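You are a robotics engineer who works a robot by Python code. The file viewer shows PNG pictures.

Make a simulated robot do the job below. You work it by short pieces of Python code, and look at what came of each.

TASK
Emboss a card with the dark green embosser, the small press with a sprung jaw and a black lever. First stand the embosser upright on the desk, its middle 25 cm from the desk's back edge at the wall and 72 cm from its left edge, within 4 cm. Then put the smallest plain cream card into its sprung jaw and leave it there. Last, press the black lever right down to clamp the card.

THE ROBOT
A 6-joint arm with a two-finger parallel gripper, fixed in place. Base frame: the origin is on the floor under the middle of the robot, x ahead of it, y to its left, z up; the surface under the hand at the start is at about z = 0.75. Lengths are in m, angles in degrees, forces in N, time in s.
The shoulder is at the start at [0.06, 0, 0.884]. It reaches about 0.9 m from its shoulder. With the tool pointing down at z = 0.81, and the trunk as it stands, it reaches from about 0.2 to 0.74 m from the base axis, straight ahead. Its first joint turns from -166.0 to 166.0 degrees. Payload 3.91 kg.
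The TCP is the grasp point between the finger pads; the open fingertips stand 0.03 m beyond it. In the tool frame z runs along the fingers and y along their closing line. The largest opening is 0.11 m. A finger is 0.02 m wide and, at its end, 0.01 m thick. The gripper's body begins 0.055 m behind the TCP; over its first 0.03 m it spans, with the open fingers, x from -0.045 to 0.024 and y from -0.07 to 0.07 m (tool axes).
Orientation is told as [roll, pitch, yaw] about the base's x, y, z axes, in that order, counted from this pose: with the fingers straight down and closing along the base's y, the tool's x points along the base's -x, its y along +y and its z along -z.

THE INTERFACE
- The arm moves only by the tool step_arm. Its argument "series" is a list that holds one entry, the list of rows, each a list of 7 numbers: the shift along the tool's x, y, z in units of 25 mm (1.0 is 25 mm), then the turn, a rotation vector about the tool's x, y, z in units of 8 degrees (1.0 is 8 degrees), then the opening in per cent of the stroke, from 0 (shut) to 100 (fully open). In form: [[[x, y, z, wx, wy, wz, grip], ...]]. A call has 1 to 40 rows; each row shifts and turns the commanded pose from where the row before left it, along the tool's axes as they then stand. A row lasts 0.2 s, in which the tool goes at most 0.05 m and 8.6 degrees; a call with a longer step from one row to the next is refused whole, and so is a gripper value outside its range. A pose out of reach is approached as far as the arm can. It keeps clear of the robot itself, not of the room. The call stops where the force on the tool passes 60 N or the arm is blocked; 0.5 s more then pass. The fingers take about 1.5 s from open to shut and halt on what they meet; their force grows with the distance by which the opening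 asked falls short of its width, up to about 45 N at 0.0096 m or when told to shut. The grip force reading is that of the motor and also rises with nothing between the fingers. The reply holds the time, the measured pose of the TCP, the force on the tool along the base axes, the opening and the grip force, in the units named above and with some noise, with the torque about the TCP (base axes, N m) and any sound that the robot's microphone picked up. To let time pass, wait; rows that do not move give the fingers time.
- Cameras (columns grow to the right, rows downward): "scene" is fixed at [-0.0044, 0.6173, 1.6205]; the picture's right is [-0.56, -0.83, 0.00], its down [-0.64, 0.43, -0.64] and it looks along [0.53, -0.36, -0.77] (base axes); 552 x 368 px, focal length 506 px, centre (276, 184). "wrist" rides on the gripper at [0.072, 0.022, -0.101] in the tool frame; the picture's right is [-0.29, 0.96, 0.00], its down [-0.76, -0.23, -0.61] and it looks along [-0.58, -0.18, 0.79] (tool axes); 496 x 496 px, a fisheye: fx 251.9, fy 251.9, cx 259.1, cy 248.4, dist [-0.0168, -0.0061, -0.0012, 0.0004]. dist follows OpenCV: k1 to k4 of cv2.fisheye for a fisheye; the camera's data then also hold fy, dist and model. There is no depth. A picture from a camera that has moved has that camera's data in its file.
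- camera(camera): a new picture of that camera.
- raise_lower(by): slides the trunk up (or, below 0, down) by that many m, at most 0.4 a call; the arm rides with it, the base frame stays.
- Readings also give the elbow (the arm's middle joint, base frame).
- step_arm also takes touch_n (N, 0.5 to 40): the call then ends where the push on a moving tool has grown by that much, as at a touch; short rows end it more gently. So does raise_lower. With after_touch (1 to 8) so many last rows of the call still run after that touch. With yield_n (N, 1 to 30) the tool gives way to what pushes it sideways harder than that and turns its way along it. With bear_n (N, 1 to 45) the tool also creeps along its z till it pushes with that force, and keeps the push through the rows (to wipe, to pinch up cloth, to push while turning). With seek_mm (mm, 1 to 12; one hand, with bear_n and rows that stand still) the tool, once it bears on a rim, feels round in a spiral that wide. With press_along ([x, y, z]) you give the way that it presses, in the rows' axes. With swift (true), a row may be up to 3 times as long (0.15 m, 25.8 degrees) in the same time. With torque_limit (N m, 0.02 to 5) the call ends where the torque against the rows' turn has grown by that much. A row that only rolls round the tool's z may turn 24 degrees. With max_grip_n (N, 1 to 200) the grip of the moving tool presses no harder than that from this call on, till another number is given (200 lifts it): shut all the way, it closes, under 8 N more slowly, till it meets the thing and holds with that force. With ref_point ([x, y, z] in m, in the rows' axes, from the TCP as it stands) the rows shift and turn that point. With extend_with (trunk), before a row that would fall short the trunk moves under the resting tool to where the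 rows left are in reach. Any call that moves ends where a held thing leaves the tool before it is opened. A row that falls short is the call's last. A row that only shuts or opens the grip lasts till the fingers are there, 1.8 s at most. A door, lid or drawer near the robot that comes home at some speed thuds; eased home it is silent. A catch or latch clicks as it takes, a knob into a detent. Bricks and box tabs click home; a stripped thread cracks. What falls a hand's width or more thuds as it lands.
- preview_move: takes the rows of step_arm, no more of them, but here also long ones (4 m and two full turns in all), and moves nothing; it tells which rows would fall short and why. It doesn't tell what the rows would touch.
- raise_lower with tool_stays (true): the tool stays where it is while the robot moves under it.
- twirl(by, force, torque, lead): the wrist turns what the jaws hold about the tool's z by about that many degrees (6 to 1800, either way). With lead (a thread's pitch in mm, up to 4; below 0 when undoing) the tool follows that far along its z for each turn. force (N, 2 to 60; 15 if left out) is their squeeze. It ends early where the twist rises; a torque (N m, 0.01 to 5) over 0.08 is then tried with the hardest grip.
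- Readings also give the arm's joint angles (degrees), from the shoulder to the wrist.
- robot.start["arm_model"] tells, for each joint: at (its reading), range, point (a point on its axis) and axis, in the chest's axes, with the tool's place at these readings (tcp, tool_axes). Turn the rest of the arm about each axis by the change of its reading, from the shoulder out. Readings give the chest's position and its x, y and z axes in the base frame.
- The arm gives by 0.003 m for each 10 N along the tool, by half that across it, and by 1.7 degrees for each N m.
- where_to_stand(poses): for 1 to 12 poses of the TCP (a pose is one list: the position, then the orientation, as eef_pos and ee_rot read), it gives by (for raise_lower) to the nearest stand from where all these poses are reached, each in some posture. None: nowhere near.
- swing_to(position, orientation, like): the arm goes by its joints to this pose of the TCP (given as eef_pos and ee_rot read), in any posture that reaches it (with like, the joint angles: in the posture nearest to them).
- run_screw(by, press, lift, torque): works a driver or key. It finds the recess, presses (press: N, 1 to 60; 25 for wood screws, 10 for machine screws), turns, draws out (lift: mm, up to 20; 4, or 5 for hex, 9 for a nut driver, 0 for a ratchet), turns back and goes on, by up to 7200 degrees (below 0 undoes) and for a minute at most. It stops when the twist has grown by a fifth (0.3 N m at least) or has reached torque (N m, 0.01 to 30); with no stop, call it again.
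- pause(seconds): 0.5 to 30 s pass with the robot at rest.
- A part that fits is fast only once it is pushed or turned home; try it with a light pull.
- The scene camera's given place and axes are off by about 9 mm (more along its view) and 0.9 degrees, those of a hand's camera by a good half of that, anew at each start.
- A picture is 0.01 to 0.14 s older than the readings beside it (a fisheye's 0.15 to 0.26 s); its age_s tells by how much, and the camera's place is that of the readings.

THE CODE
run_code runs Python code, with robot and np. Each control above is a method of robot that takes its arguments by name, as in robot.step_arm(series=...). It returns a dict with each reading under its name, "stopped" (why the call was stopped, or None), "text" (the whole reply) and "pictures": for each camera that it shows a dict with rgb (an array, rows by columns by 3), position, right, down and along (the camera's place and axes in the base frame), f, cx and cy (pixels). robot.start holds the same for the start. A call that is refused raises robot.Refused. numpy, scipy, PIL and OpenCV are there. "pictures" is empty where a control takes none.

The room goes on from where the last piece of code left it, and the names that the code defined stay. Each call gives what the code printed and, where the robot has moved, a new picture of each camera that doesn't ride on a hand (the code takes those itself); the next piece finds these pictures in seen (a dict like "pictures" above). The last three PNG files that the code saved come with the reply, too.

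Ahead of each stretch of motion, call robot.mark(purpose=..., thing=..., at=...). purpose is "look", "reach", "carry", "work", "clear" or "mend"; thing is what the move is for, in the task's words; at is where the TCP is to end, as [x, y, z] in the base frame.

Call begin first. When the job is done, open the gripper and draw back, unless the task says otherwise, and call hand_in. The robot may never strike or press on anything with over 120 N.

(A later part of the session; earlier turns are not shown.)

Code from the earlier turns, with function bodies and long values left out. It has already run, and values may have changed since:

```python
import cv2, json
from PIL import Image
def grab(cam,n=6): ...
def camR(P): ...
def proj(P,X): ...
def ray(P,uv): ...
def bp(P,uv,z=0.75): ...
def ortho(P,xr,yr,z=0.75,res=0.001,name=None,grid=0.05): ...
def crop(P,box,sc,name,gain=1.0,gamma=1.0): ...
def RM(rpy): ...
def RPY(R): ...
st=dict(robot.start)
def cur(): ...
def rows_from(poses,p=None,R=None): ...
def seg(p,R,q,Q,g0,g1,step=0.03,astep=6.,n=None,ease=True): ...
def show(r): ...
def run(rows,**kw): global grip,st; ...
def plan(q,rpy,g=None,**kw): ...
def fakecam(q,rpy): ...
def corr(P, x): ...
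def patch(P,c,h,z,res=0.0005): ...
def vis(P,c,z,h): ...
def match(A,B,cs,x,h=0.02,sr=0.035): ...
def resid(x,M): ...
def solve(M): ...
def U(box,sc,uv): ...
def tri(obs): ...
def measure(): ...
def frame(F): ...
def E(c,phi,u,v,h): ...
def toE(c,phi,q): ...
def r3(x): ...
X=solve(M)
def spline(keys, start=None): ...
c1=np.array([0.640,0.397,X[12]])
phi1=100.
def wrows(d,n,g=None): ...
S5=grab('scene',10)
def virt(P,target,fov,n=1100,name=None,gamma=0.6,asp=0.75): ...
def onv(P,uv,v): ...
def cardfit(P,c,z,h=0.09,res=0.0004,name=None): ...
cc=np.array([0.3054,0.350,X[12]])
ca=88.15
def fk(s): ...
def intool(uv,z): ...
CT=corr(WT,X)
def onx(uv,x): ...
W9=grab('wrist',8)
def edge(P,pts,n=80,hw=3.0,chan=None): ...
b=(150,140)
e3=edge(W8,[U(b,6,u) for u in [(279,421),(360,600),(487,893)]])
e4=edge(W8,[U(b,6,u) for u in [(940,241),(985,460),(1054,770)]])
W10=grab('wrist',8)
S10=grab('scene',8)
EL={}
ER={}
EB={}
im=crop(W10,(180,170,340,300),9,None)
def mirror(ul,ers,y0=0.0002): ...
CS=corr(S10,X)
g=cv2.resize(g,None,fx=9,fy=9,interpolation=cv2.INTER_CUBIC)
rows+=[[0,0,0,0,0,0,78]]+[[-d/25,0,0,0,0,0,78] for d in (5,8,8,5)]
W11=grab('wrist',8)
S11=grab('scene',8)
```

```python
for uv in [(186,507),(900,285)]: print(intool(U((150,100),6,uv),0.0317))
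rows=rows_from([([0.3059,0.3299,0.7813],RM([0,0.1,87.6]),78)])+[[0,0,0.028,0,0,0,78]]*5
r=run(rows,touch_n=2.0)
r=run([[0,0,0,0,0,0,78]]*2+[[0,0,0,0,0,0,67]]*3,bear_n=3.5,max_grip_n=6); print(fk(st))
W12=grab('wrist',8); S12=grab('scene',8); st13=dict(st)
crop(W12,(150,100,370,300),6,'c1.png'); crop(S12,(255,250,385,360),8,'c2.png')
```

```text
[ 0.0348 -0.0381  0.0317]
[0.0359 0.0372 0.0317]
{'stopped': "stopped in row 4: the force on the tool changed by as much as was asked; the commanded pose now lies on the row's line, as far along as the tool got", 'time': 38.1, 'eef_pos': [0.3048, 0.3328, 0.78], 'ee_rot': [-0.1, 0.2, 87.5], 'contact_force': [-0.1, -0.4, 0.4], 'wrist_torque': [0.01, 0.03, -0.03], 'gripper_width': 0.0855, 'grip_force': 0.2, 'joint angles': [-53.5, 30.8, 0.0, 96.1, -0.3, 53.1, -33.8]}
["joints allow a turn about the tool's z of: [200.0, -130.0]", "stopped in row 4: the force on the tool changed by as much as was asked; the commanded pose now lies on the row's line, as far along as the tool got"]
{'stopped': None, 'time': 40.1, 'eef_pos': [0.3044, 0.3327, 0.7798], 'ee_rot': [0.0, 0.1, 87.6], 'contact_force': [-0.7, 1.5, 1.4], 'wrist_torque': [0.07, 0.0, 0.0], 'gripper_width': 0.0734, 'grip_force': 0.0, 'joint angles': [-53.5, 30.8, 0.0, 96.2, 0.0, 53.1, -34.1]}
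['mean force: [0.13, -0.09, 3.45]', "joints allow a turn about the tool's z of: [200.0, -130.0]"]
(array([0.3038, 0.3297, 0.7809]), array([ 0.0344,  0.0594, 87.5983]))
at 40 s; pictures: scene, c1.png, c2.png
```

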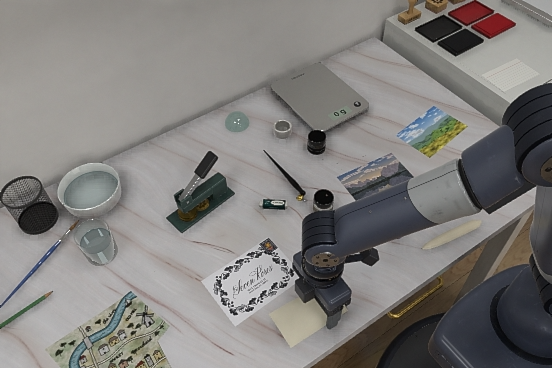

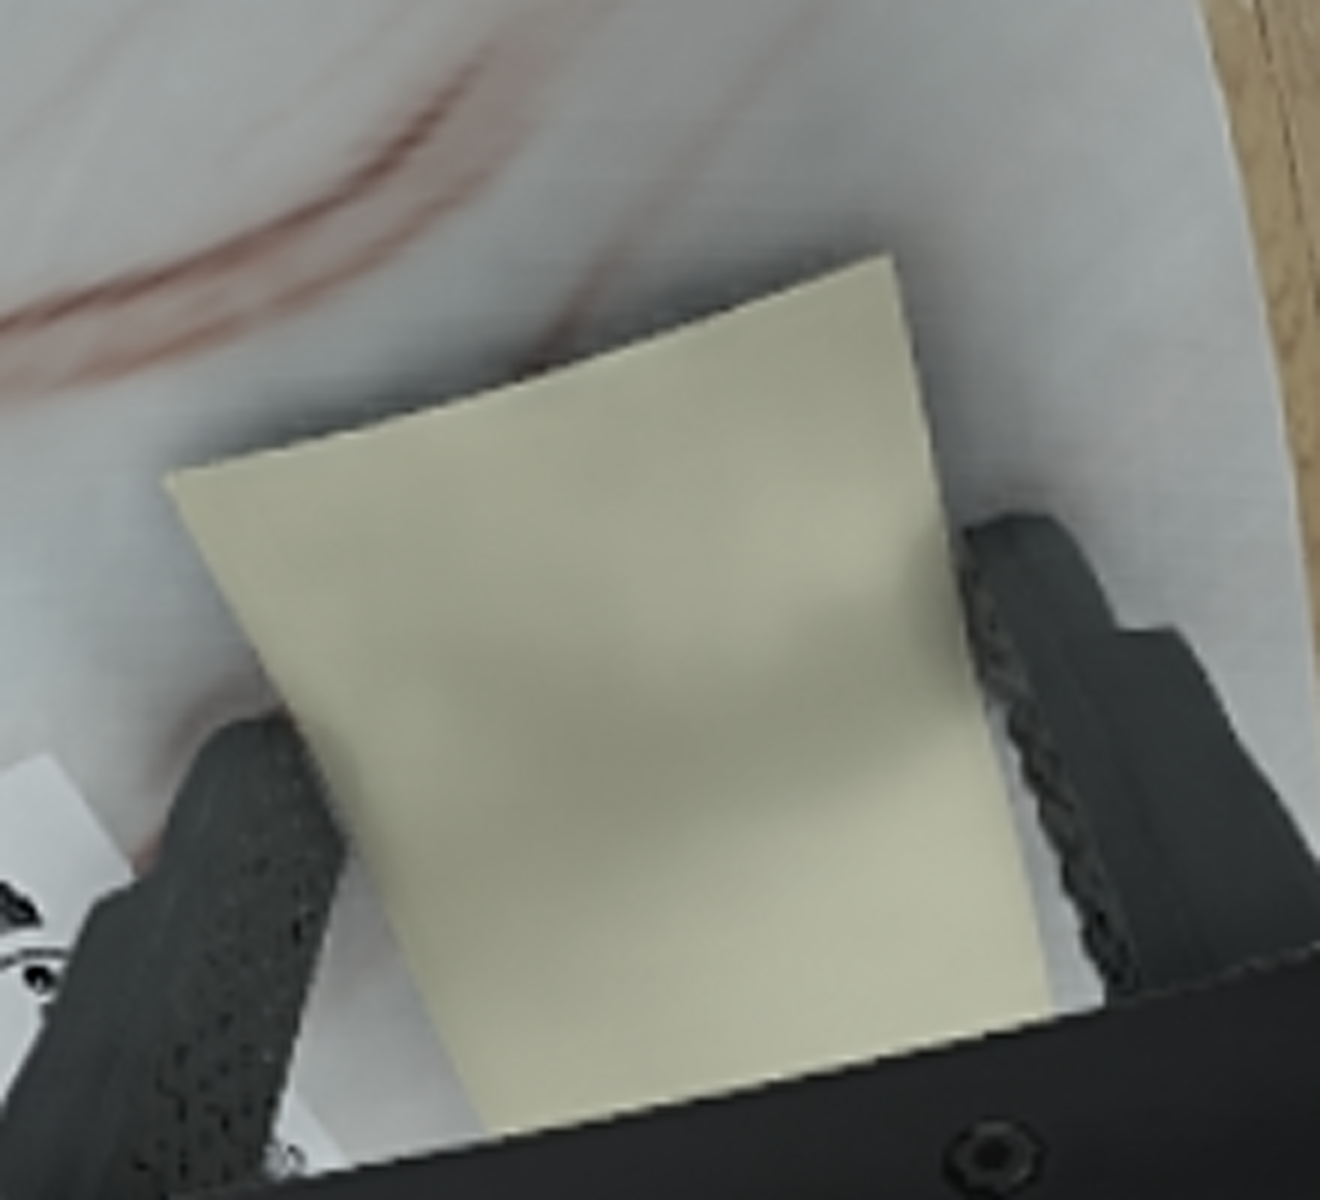

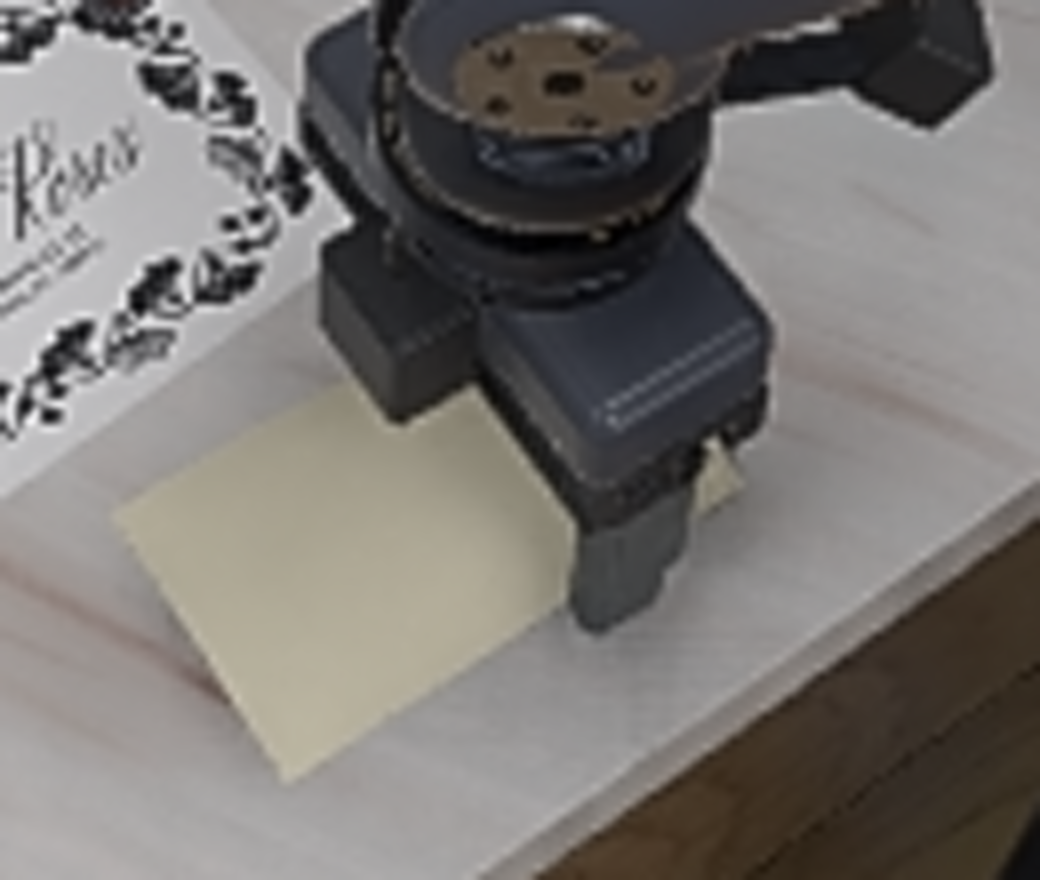

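```python
robot.mark(purpose='carry',thing='smallest plain cream card',at=[float(v) for v in E(c1,phi1,0.036,0.05,0.038)])
r=run([[0,0,-d/25,0,0,0,67] for d in (1,2,3,4,4,4,2)]); print(fk(st))
W13=grab('wrist',8); S13=grab('scene',8); st14=dict(st)
crop(W13,(150,100,370,300),6,'c1.png'); crop(S13,(255,250,385,360),8,'c2.png')
```

```text
{'stopped': None, 'time': 41.8, 'eef_pos': [0.3047, 0.3331, 0.7981], 'ee_rot': [0.0, 0.2, 87.5], 'contact_force': [0.4, -1.2, -0.9], 'wrist_torque': [0.0, 0.02, 0.04], 'gripper_width': 0.0735, 'grip_force': 0.9, 'joint angles': [-53.6, 29.0, 0.0, 94.9, -0.1, 56.2, -33.9]}
["joints allow a turn about the tool's z of: [200.0, -130.0]"]
(array([0.3043, 0.3311, 0.7998]), array([-0.0346,  0.1059, 87.5541]))
at 42 s; pictures: scene, c1.png, c2.png
```

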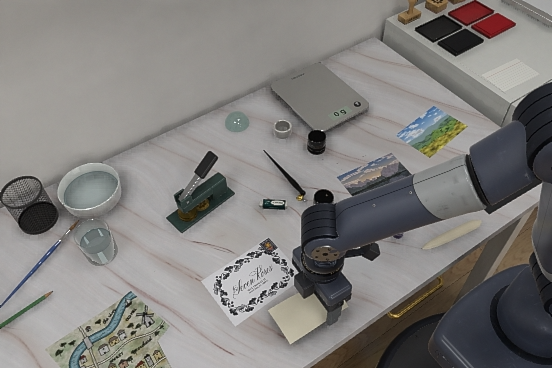

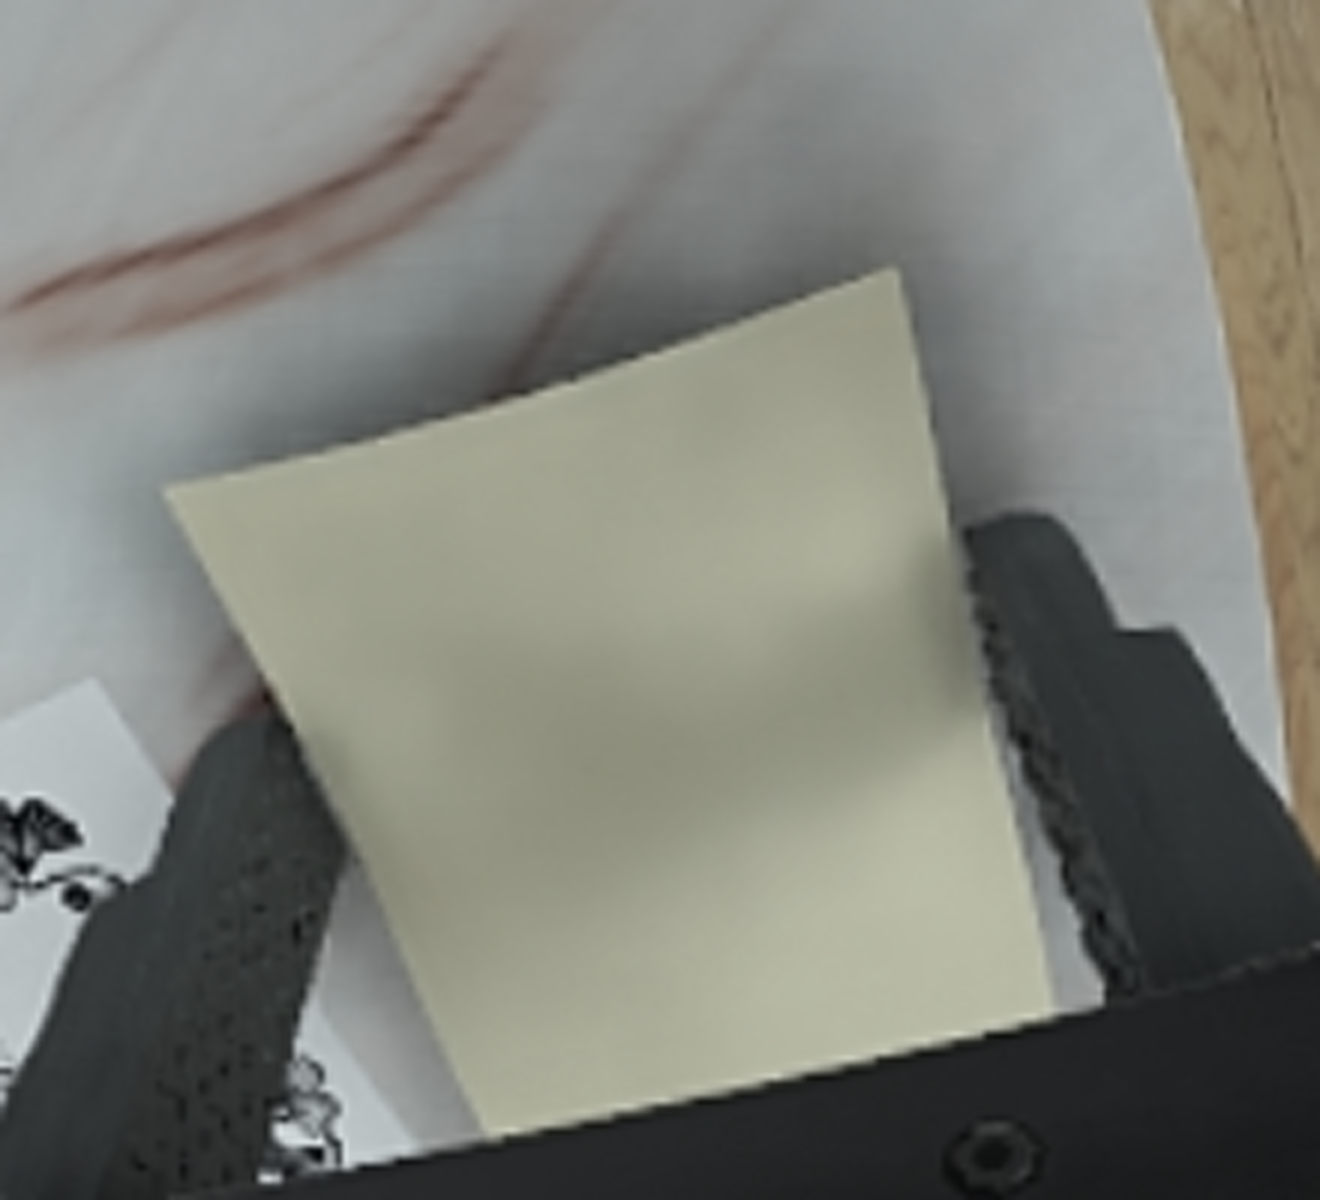

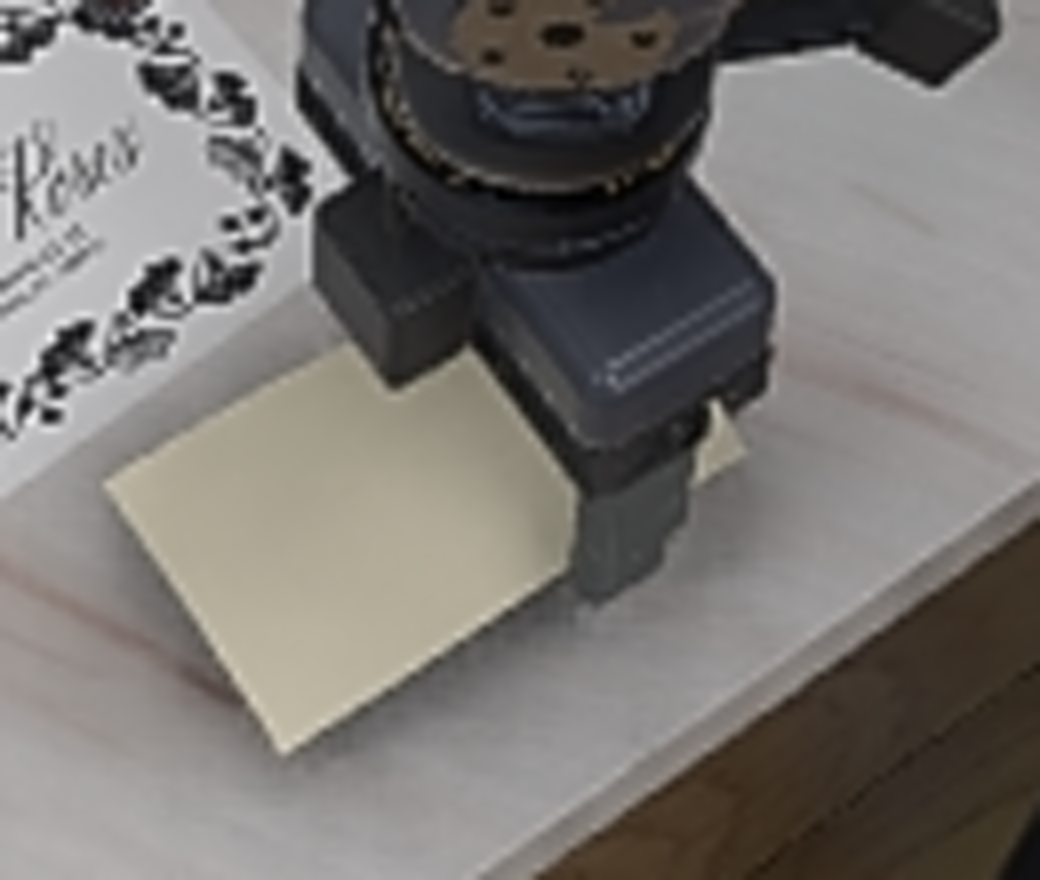

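```python
bw=(150,100)
def sides(Wk,Lp,Rp):
    l=edge(Wk,[U(bw,6,u) for u in Lp]); r=edge(Wk,[U(bw,6,u) for u in Rp]); return l,r
def mir(l,r,y0=0.0002):
    dense=np.array([np.interp(np.linspace(0,79,600),np.arange(80),r[:,i]) for i in(0,1)]).T
    print(np.round(np.array([mirror(u,dense,y0)[0] for u in l[1::6]]).T*1000,1))
Lp=[(163,488),(285,715),(350,845),(485,1140)]; Rp=[(897,265),(955,540),(985,710),(1056,1010)]
l12,r12=sides(W12,[(163,474)]+Lp[1:],[(891,252)]+Rp[1:]); l13,r13=sides(W13,Lp,Rp)
mir(l12,r12); mir(l13,r13)
print(np.round(np.array([intool(u,0.0293) for u in l12[1::6]]).T*1000,1)[:2]);print(np.round(np.array([intool(u,0.0293) for u in r12[1::6]]).T*1000,1)[:2])
print('rear',intool(U(bw,6,(163,474)),0.0293),intool(U(bw,6,(891,252)),0.0293),[onx(U(bw,6,u),0.038) for u in [(163,488),(897,265),(560,384)]])
bs=(255,250)
for Sk,pts,z in [(S11,[(108,516),(289,784)],0.7505),(S12,[(110,518),(288,784)],0.7505),(S13,[(101,485),(284,756)],0.7688)]:
    e=edge(Sk,[U(bs,8,u) for u in pts],n=13); CS=corr(Sk,X)
    q=np.array([toE([0.3045,0.332,0.75],87.55,bp(CS,u,z)) for u in e]); print(np.round(q.T[:2]*1000,1))
for Sk,pts,z in [(S12,[(110,518),(250,432)],0.7505),(S13,[(101,485),(245,400)],0.7688),(S12,[(288,784),(450,682)],0.7505),(S13,[(284,756),(450,648)],0.7688)]:
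    e=edge(Sk,[U(bs,8,u) for u in pts],n=7); CS=corr(Sk,X)
    q=np.array([toE([0.3045,0.332,0.75],87.55,bp(CS,u,z)) for u in e]); print(np.round(q.T[:2]*1000,1))
c1[2]=0.750
for v in (0.12,0.06,0.042):
    for pit in (0,-4):
        print(v,pit,E(c1,phi1,0.036,v,0.038),robot.preview_move(series=[plan(E(c1,phi1,0.036,v,0.038),[0,pit,10])])['text'])
```

```text
[[ 39.1  33.2  27.1  20.9  14.4   8.    1.1  -6.  -13.4 -20.8 -28.8 -36.9 -45.9 -55. ]
 [-35.9 -35.8 -35.7 -35.6 -35.4 -35.2 -35.1 -35.2 -35.6 -36.  -36.4 -36.7 -37.1 -37.2]
 [ 24.2  25.1  25.6  26.1  26.9  26.9  27.6  28.2  28.2  28.   27.9  27.6  27.8  28.1]]
[[ 37.8  31.9  26.   19.8  13.6   7.2   0.4  -6.5 -13.7 -21.1 -28.8 -36.7 -45.6 -54.5]
 [-36.2 -36.2 -36.  -35.9 -35.7 -35.4 -35.4 -35.4 -35.7 -36.1 -36.6 -36.9 -37.2 -37.4]
 [ 24.1  24.8  25.4  26.1  26.3  26.8  27.4  27.5  27.6  27.4  27.3  26.9  27.2  27.4]]
[[ 37.7  31.8  25.8  19.7  13.4   6.9   0.2  -6.7 -14.1 -21.8 -29.8 -38.3 -47.2 -56.7]
 [-38.2 -37.7 -37.3 -37.  -36.4 -36.2 -35.8 -35.7 -36.  -36.5 -37.1 -37.5 -37.8 -37.9]]
[[ 38.1  32.4  26.5  20.4  14.2   7.8   1.2  -5.7 -13.  -20.6 -28.6 -37.1 -46.1 -55.8]
 [ 36.7  36.5  36.5  36.3  36.   35.8  35.6  35.7  36.   36.4  36.9  37.3  37.5  37.7]]
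rear [ 0.0397 -0.0378  0.0293] [0.04   0.0369 0.0293] [array([ 0.038 , -0.039 ,  0.0304]), array([0.038 , 0.0373, 0.0315]), array([0.038 , 0.0046, 0.0211])]
[[ 86.2  85.9  85.7  85.7  85.5  85.4  85.1  85.7  86.7  85.6  85.4  85.3  85.1]
 [-34.5 -28.4 -22.4 -16.4 -10.4  -4.5   1.4   7.2  13.1  18.8  24.5  30.2  35.8]]
[[ 85.6  85.5  85.2  85.   84.8  84.9  84.7  85.1  86.4  85.6  85.2  85.3  85.4]
 [-33.9 -27.8 -21.9 -16.  -10.1  -4.2   1.6   7.4  13.2  18.9  24.5  30.1  35.7]]
[[ 86.8  86.7  86.5  86.4  86.3  86.2  86.1  86.2  86.1  86.   86.5  86.5  86.7]
 [-34.4 -28.3 -22.2 -16.2 -10.3  -4.4   1.5   7.4  13.2  18.9  24.7  30.3  36. ]]
[[ 83.   77.5  71.9  66.4  60.8  55.2  49.6]
 [-38.  -38.  -38.2 -38.1 -38.  -38.  -38. ]]
[[ 84.4  78.8  73.3  67.7  62.1  56.4  50.8]
 [-38.1 -38.4 -38.2 -38.4 -38.2 -38.4 -38.4]]
[[82.2 75.9 69.6 63.2 56.8 50.4 44. ]
 [38.2 38.1 37.7 37.6 37.5 37.4 37.3]]
[[83.4 77.  70.5 64.  57.5 50.9 44.3]
 [38.5 38.1 38.2 38.2 38.2 37.9 37.6]]
0.12 0 [0.5156 0.4116 0.788 ] every row is in reach
0.12 -4 [0.5156 0.4116 0.788 ] every row is in reach
0.06 0 [0.5747 0.422  0.788 ] every row is in reach
0.06 -4 [0.5747 0.422  0.788 ] every row is in reach
0.042 0 [0.5924 0.4252 0.788 ] every row is in reach
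0.042 -4 [0.5924 0.4252 0.788 ] every row is in reach
at 42 s; pictures: scene
```

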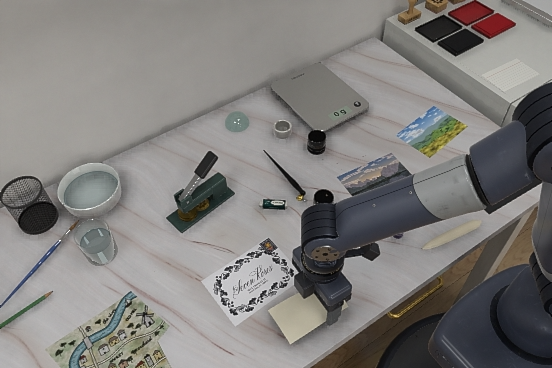

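```python
for k,uv in dict(fl=(298,1078),fr=(120,910),bl=(882,642)).items(): print(k,toE(c1,phi1,bp(corr(S5,X),U((155,135),11,uv),0.753)))
Pre=E(c1,phi1,0.038,0.127,0.0345)
rows=spline([(9,[0.40,0.378,0.803],[0,-1.5,48],67),(9,E(c1,phi1,0.038,0.146,0.042),[0,-3,11],67),(5,Pre,[0,-3,10],67)],start=([0.3046,0.3322,0.7983],[0,0.15,87.55],67))
t=robot.preview_move(series=[rows])['text']; print(t,Pre)
if 'every row' in t:
    r=run(rows); print(fk(st)); print(st['chest position'])
    W14=grab('wrist',8); S14=grab('scene',12); st15=dict(st)
    crop(W14,(150,100,370,300),6,'c1.png'); crop(S14,(155,140,285,270),9,'c2.png',gamma=0.7)
```

```text
fl [0.0741 0.0283 0.003 ]
fr [ 0.0748 -0.0277  0.003 ]
bl [-0.0739  0.028   0.003 ]
rows 23 max step 0.015621465493549966 5.824533358063829
every row is in reach [0.5083 0.4124 0.7845]
{'stopped': None, 'time': 47.2, 'eef_pos': [0.5068, 0.4113, 0.786], 'ee_rot': [-0.3, -3.1, 10.3], 'contact_force': [0.5, 0.2, -1.1], 'wrist_torque': [-0.03, 0.02, 0.01], 'gripper_width': 0.0735, 'grip_force': 0.1, 'joint angles': [-43.2, 55.5, 0.0, 50.7, -2.0, 71.1, 33.6]}
["joints allow a turn about the tool's z of: [130.0, -200.0]"]
(array([0.5067, 0.4102, 0.788 ]), array([-0.0926, -3.3296, 10.2054]))
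[-0.0007, 0.0005, 0.8838]
at 47 s; pictures: scene, c1.png, c2.png
```

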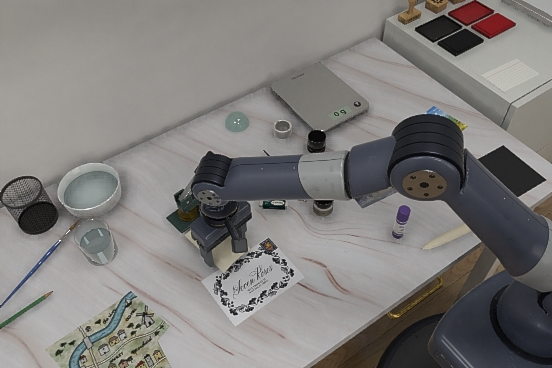

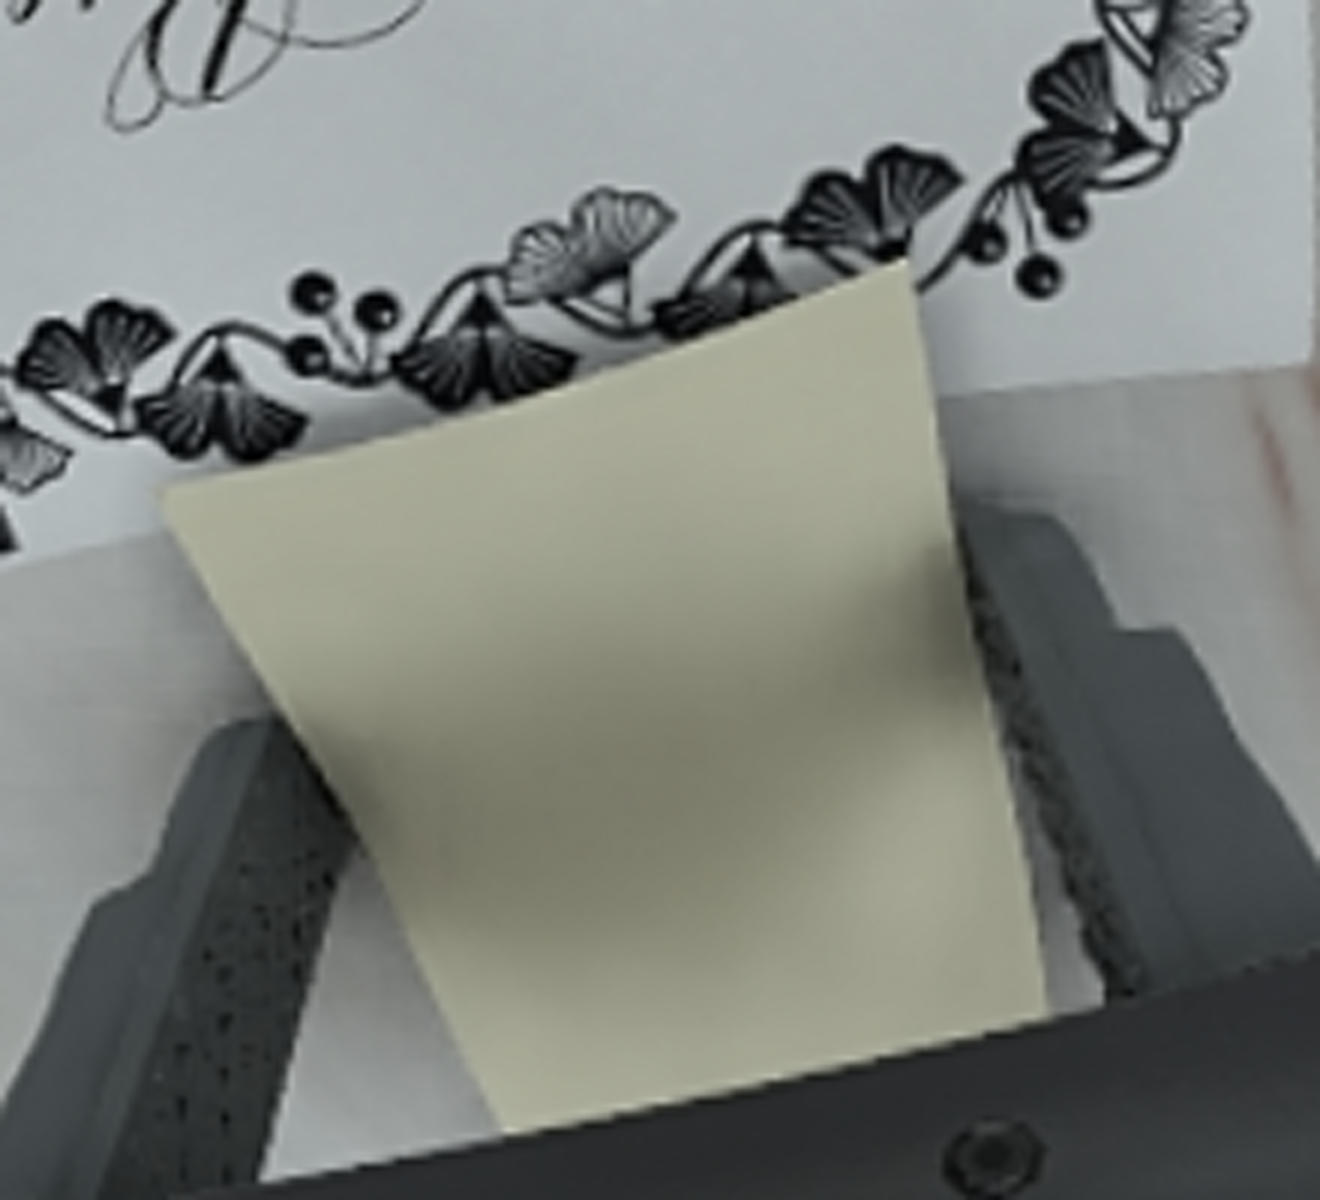

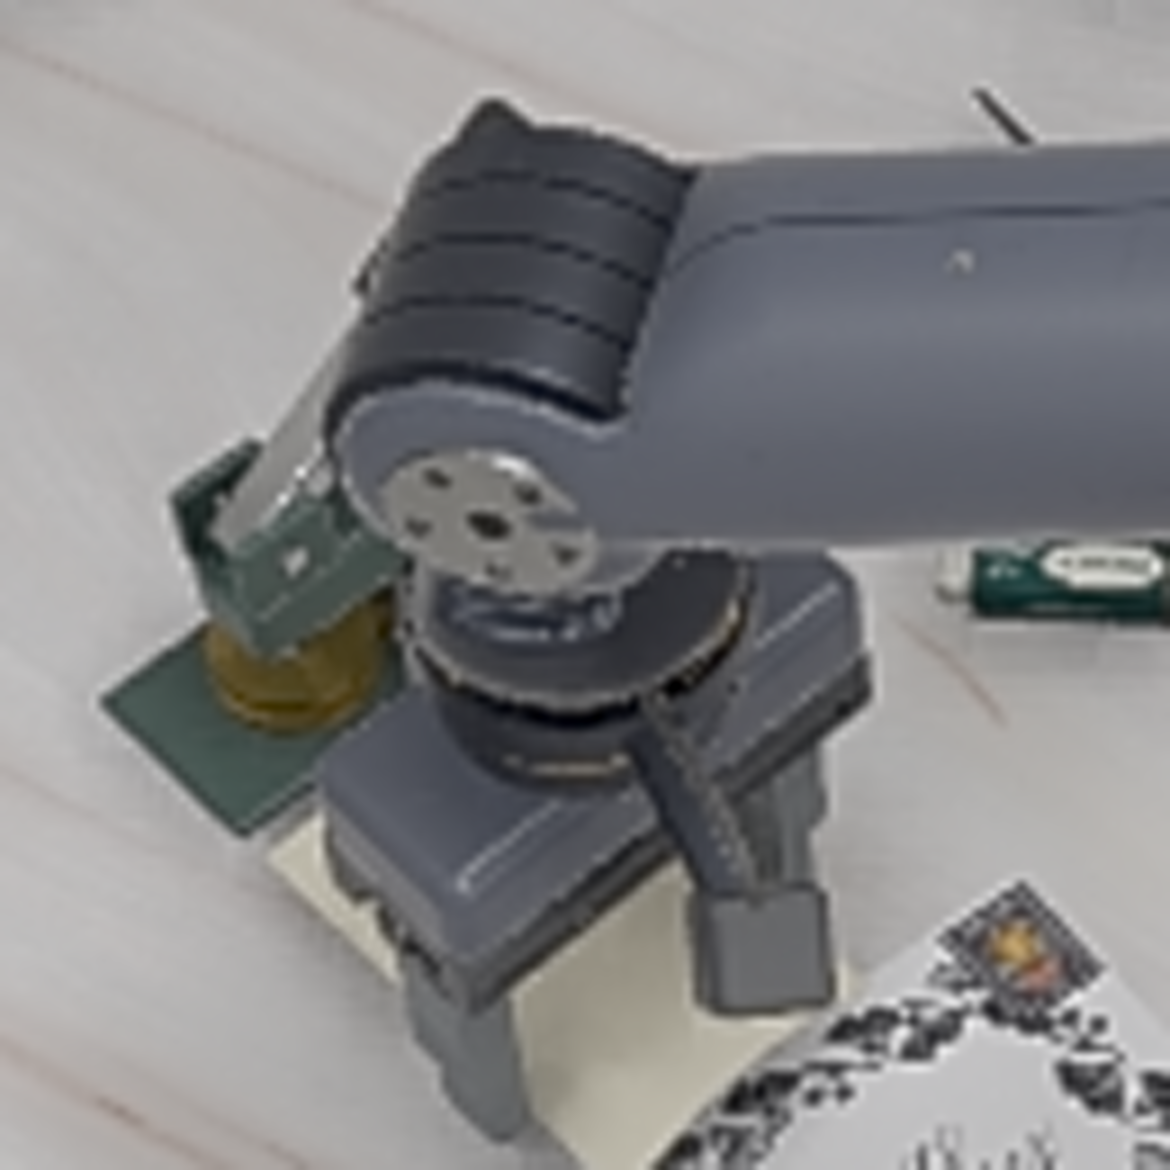

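```python
l14,r14=sides(W14,[(158,490),(285,715),(360,845),(505,1135)],[(910,258),(957,540),(990,710),(1049,1012)])
mir(l13,r13); mir(l14,r14)
p,R=cur(); CS=corr(S14,X)
for z in (0.750,0.754,0.758,0.762):
    q=bp(CS,U((155,140),9,(262,858)),z); print(z,R.T@(q-p),toE(c1,phi1,q))
im=crop(W14,(160,130,340,300),8,None)
for es,col in(((l13,r13),(255,0,0)),((l14,r14),(0,0,255))):
    for e in es: cv2.polylines(im,[((e-[160,130]+.5)*8).astype(np.int32)],False,col,1)
Image.fromarray(im).save('c1.png')
crop(S14,(165,210,225,275),18,'c2.png')
```

```text
[[ 37.8  31.9  26.   19.8  13.6   7.2   0.4  -6.5 -13.7 -21.1 -28.8 -36.7 -45.6 -54.5]
 [-36.2 -36.2 -36.  -35.9 -35.7 -35.4 -35.4 -35.4 -35.7 -36.1 -36.6 -36.9 -37.2 -37.4]
 [ 24.1  24.8  25.4  26.1  26.3  26.8  27.4  27.5  27.6  27.4  27.3  26.9  27.2  27.4]]
[[ 37.8  31.9  26.   19.9  13.2   5.9  -1.4  -8.9 -17.  -25.1 -32.9 -41.2 -50.5 -59.7]
 [-37.2 -36.9 -36.6 -36.4 -36.2 -36.5 -36.4 -36.3 -36.6 -37.1 -37.3 -37.3 -37.3 -37.3]
 [ 23.9  24.5  24.9  25.5  26.8  28.9  30.3  31.5  32.7  33.1  32.7  32.4  32.7  32.9]]
0.75 [-0.0927  0.0363  0.0409] [0.0738 0.0341 0.    ]
0.754 [-0.0904  0.0375  0.0367] [0.075  0.0367 0.004 ]
0.758 [-0.088   0.0386  0.0326] [0.0761 0.0392 0.008 ]
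0.762 [-0.0857  0.0397  0.0285] [0.0773 0.0418 0.012 ]
at 47 s; pictures: c1.png, c2.png
```

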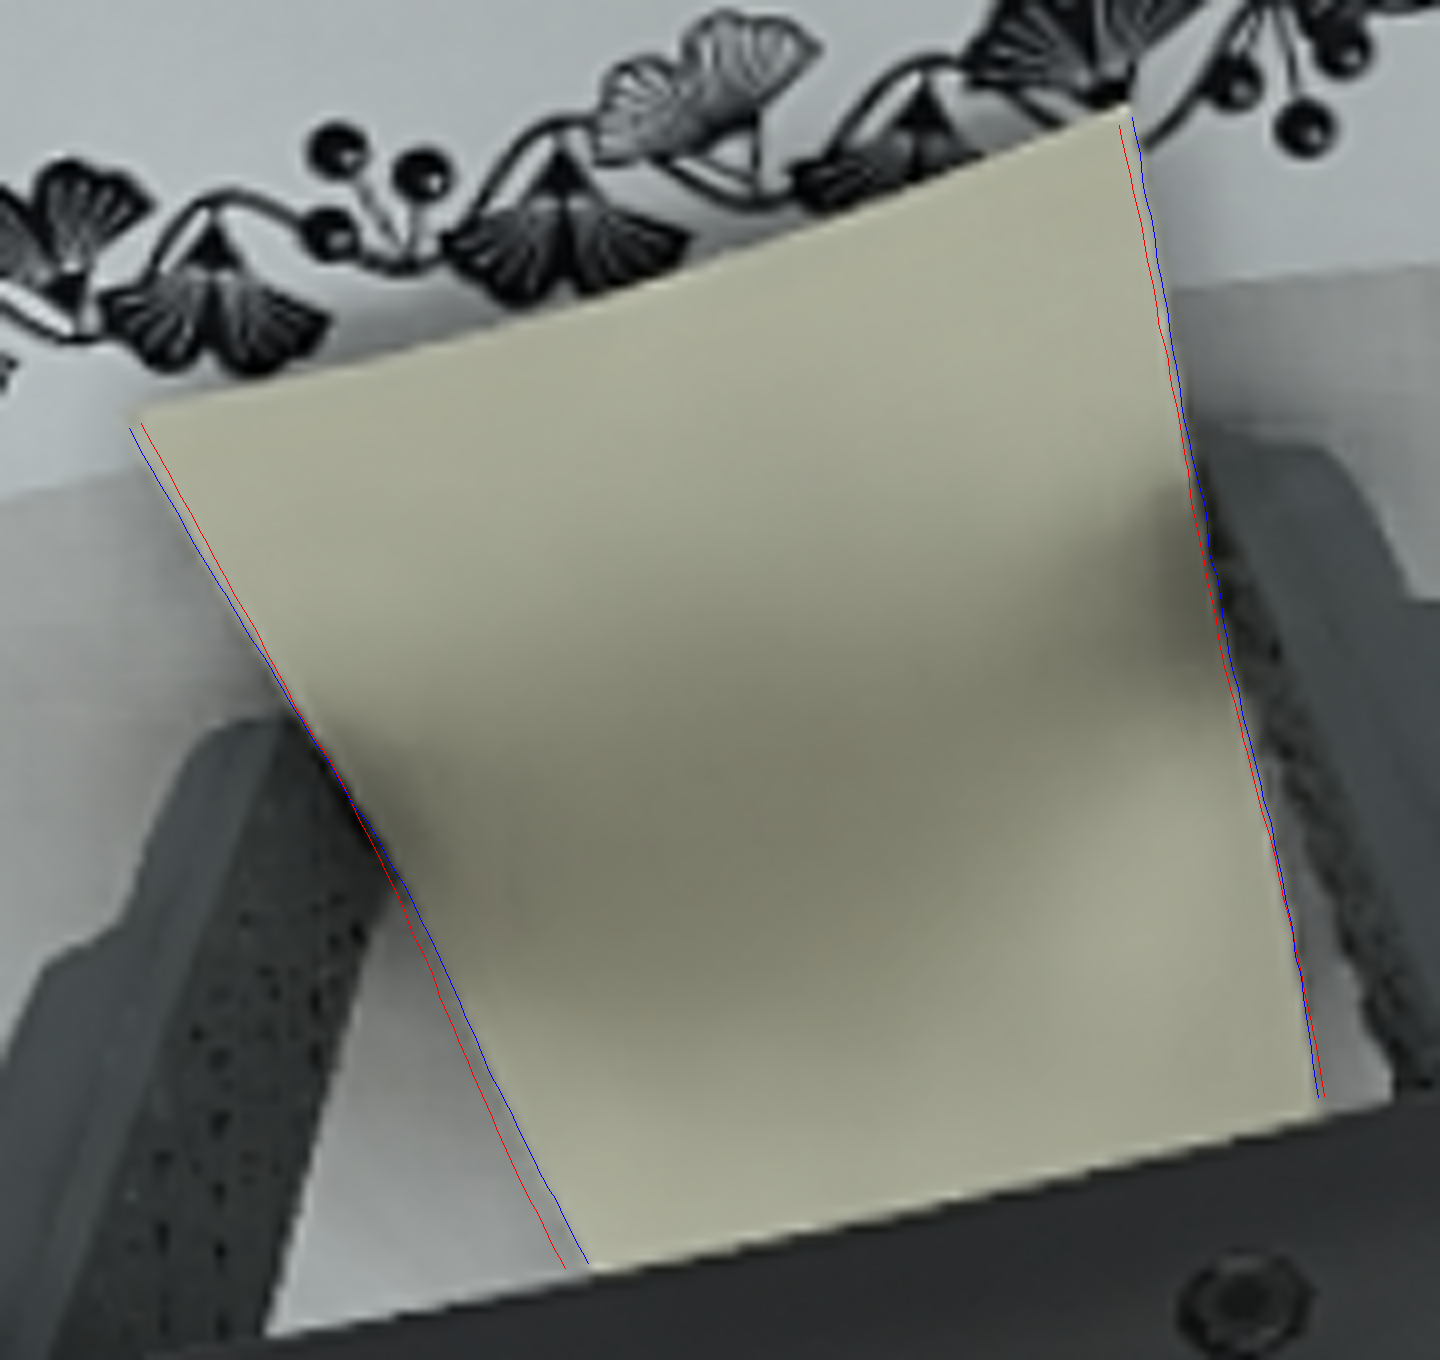

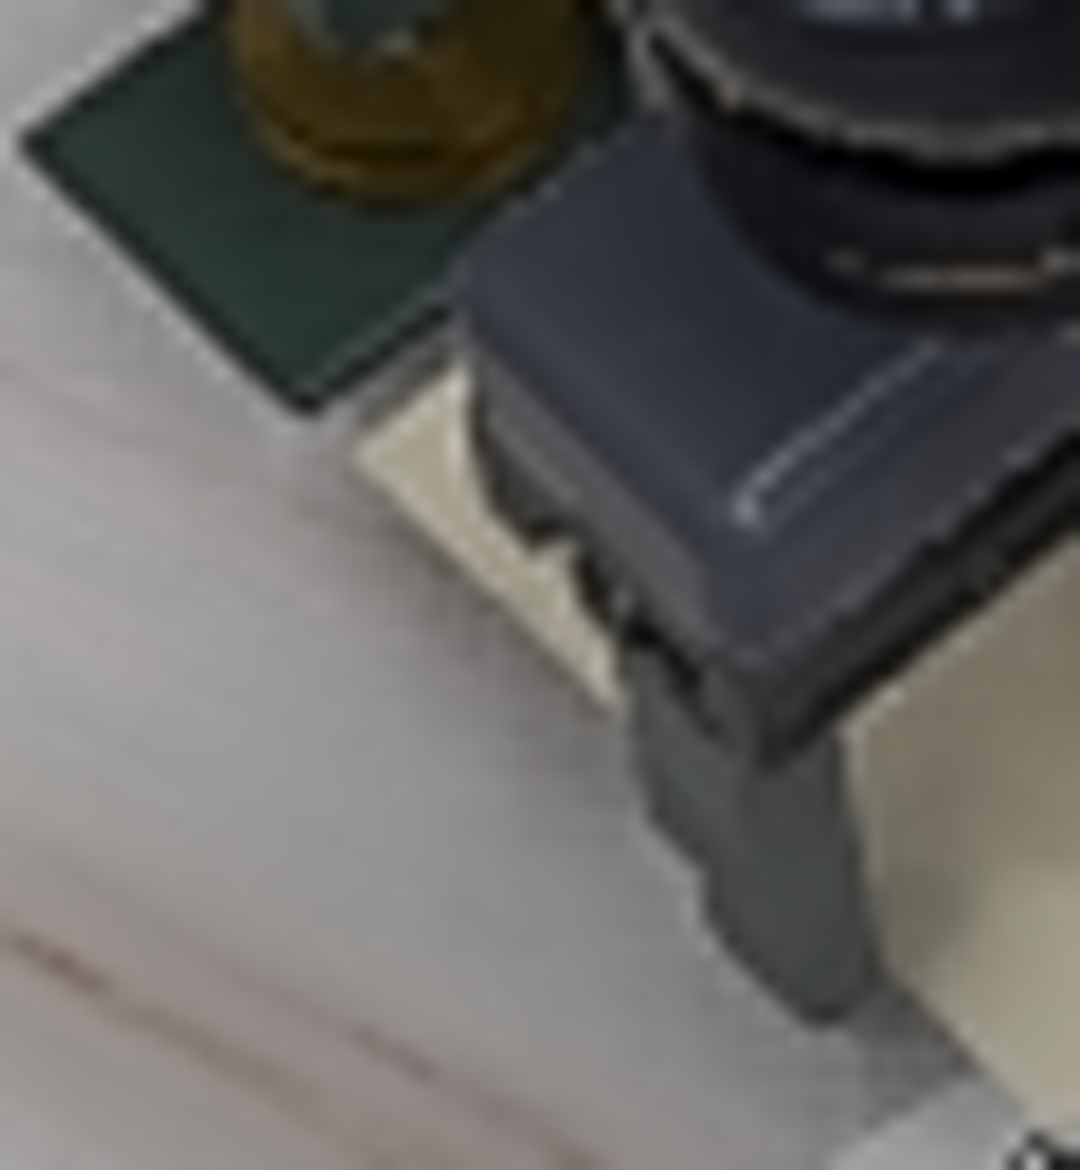

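```python
def wprof(Wk,Lp,Rp):
    l,r=sides(Wk,Lp,Rp); a=np.array([intool(u,0.0293) for u in l]); c=np.array([intool(u,0.0293) for u in r])
    xs=np.array([0.033,0.022,0.011,0,-0.012,-0.022,-0.032,-0.042,-0.052])
    f=lambda e:np.array([e[np.abs(e[:,0]-x)<0.004,1].mean() for x in xs])
    return xs,f(c)-f(a),(f(c)+f(a))/2
xs,w12,m12=wprof(W12,[(163,474)]+Lp[1:],[(891,252)]+Rp[1:])
Lq=[(158,490),(285,715),(360,845),(505,1135)];Rq=[(910,258),(957,540),(990,710),(1049,1012)]
def droop(Wk,L_=Lq,R_=Rq):
    _,w,m=wprof(Wk,L_,R_); dz=(w12/w-1)*137; print('drop mm',np.round(dz,1),'mid',np.round(m*1000,1),'fit at lead',np.polyval(np.polyfit(xs,dz,1),-0.087).round(1))
droop(W13,Lp,Rp); droop(W14)
rows=spline([(3,[0.5068,0.4113,0.7842],[0,-6.8,10.2],67)],start=([0.5068,0.4113,0.786],[-0.2,-3.15,10.25],67))
r=run(rows); print(fk(st))
W15=grab('wrist',8); S15=grab('scene',12); st16=dict(st); droop(W15)
crop(W15,(150,100,370,300),6,'c1.png'); crop(S15,(165,210,225,275),18,'c2.png')
```

```text
drop mm [-1.8 -1.7 -1.7 -1.5 -1.1 -0.9 -1.2 -1.2 -1.1] mid [-0.7 -0.5 -0.3 -0.1 -0.1 -0.1 -0.1 -0.2 -0.2] fit at lead -0.6
drop mm [-5.1 -4.2 -3.2 -2.4  0.1  1.1  1.8  3.1  4.5] mid [-0.8 -0.5 -0.2  0.3  0.7  0.8  0.8  0.8  0.7] fit at lead 8.4
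rows 3 max step 0.0008666666666666822 1.7600938792534147
{'stopped': None, 'time': 48.1, 'eef_pos': [0.5076, 0.4125, 0.7836], 'ee_rot': [0.0, -6.6, 9.8], 'contact_force': [-0.3, -0.4, 0.4], 'wrist_torque': [0.0, 0.0, 0.02], 'gripper_width': 0.0735, 'grip_force': 0.3, 'joint angles': [-43.8, 54.1, 0.0, 53.9, -3.9, 66.4, 35.4]}
["joints allow a turn about the tool's z of: [130.0, -200.0]"]
(array([0.507 , 0.411 , 0.7851]), array([ 0.2093, -6.7041,  9.7737]))
drop mm [-4.5 -3.8 -2.7 -2.   1.   2.   2.6  3.6  4.6] mid [-1.  -0.9 -0.6 -0.1  0.4  0.5  0.5  0.4  0.3] fit at lead 8.9
at 48 s; pictures: scene, c1.png, c2.png
```

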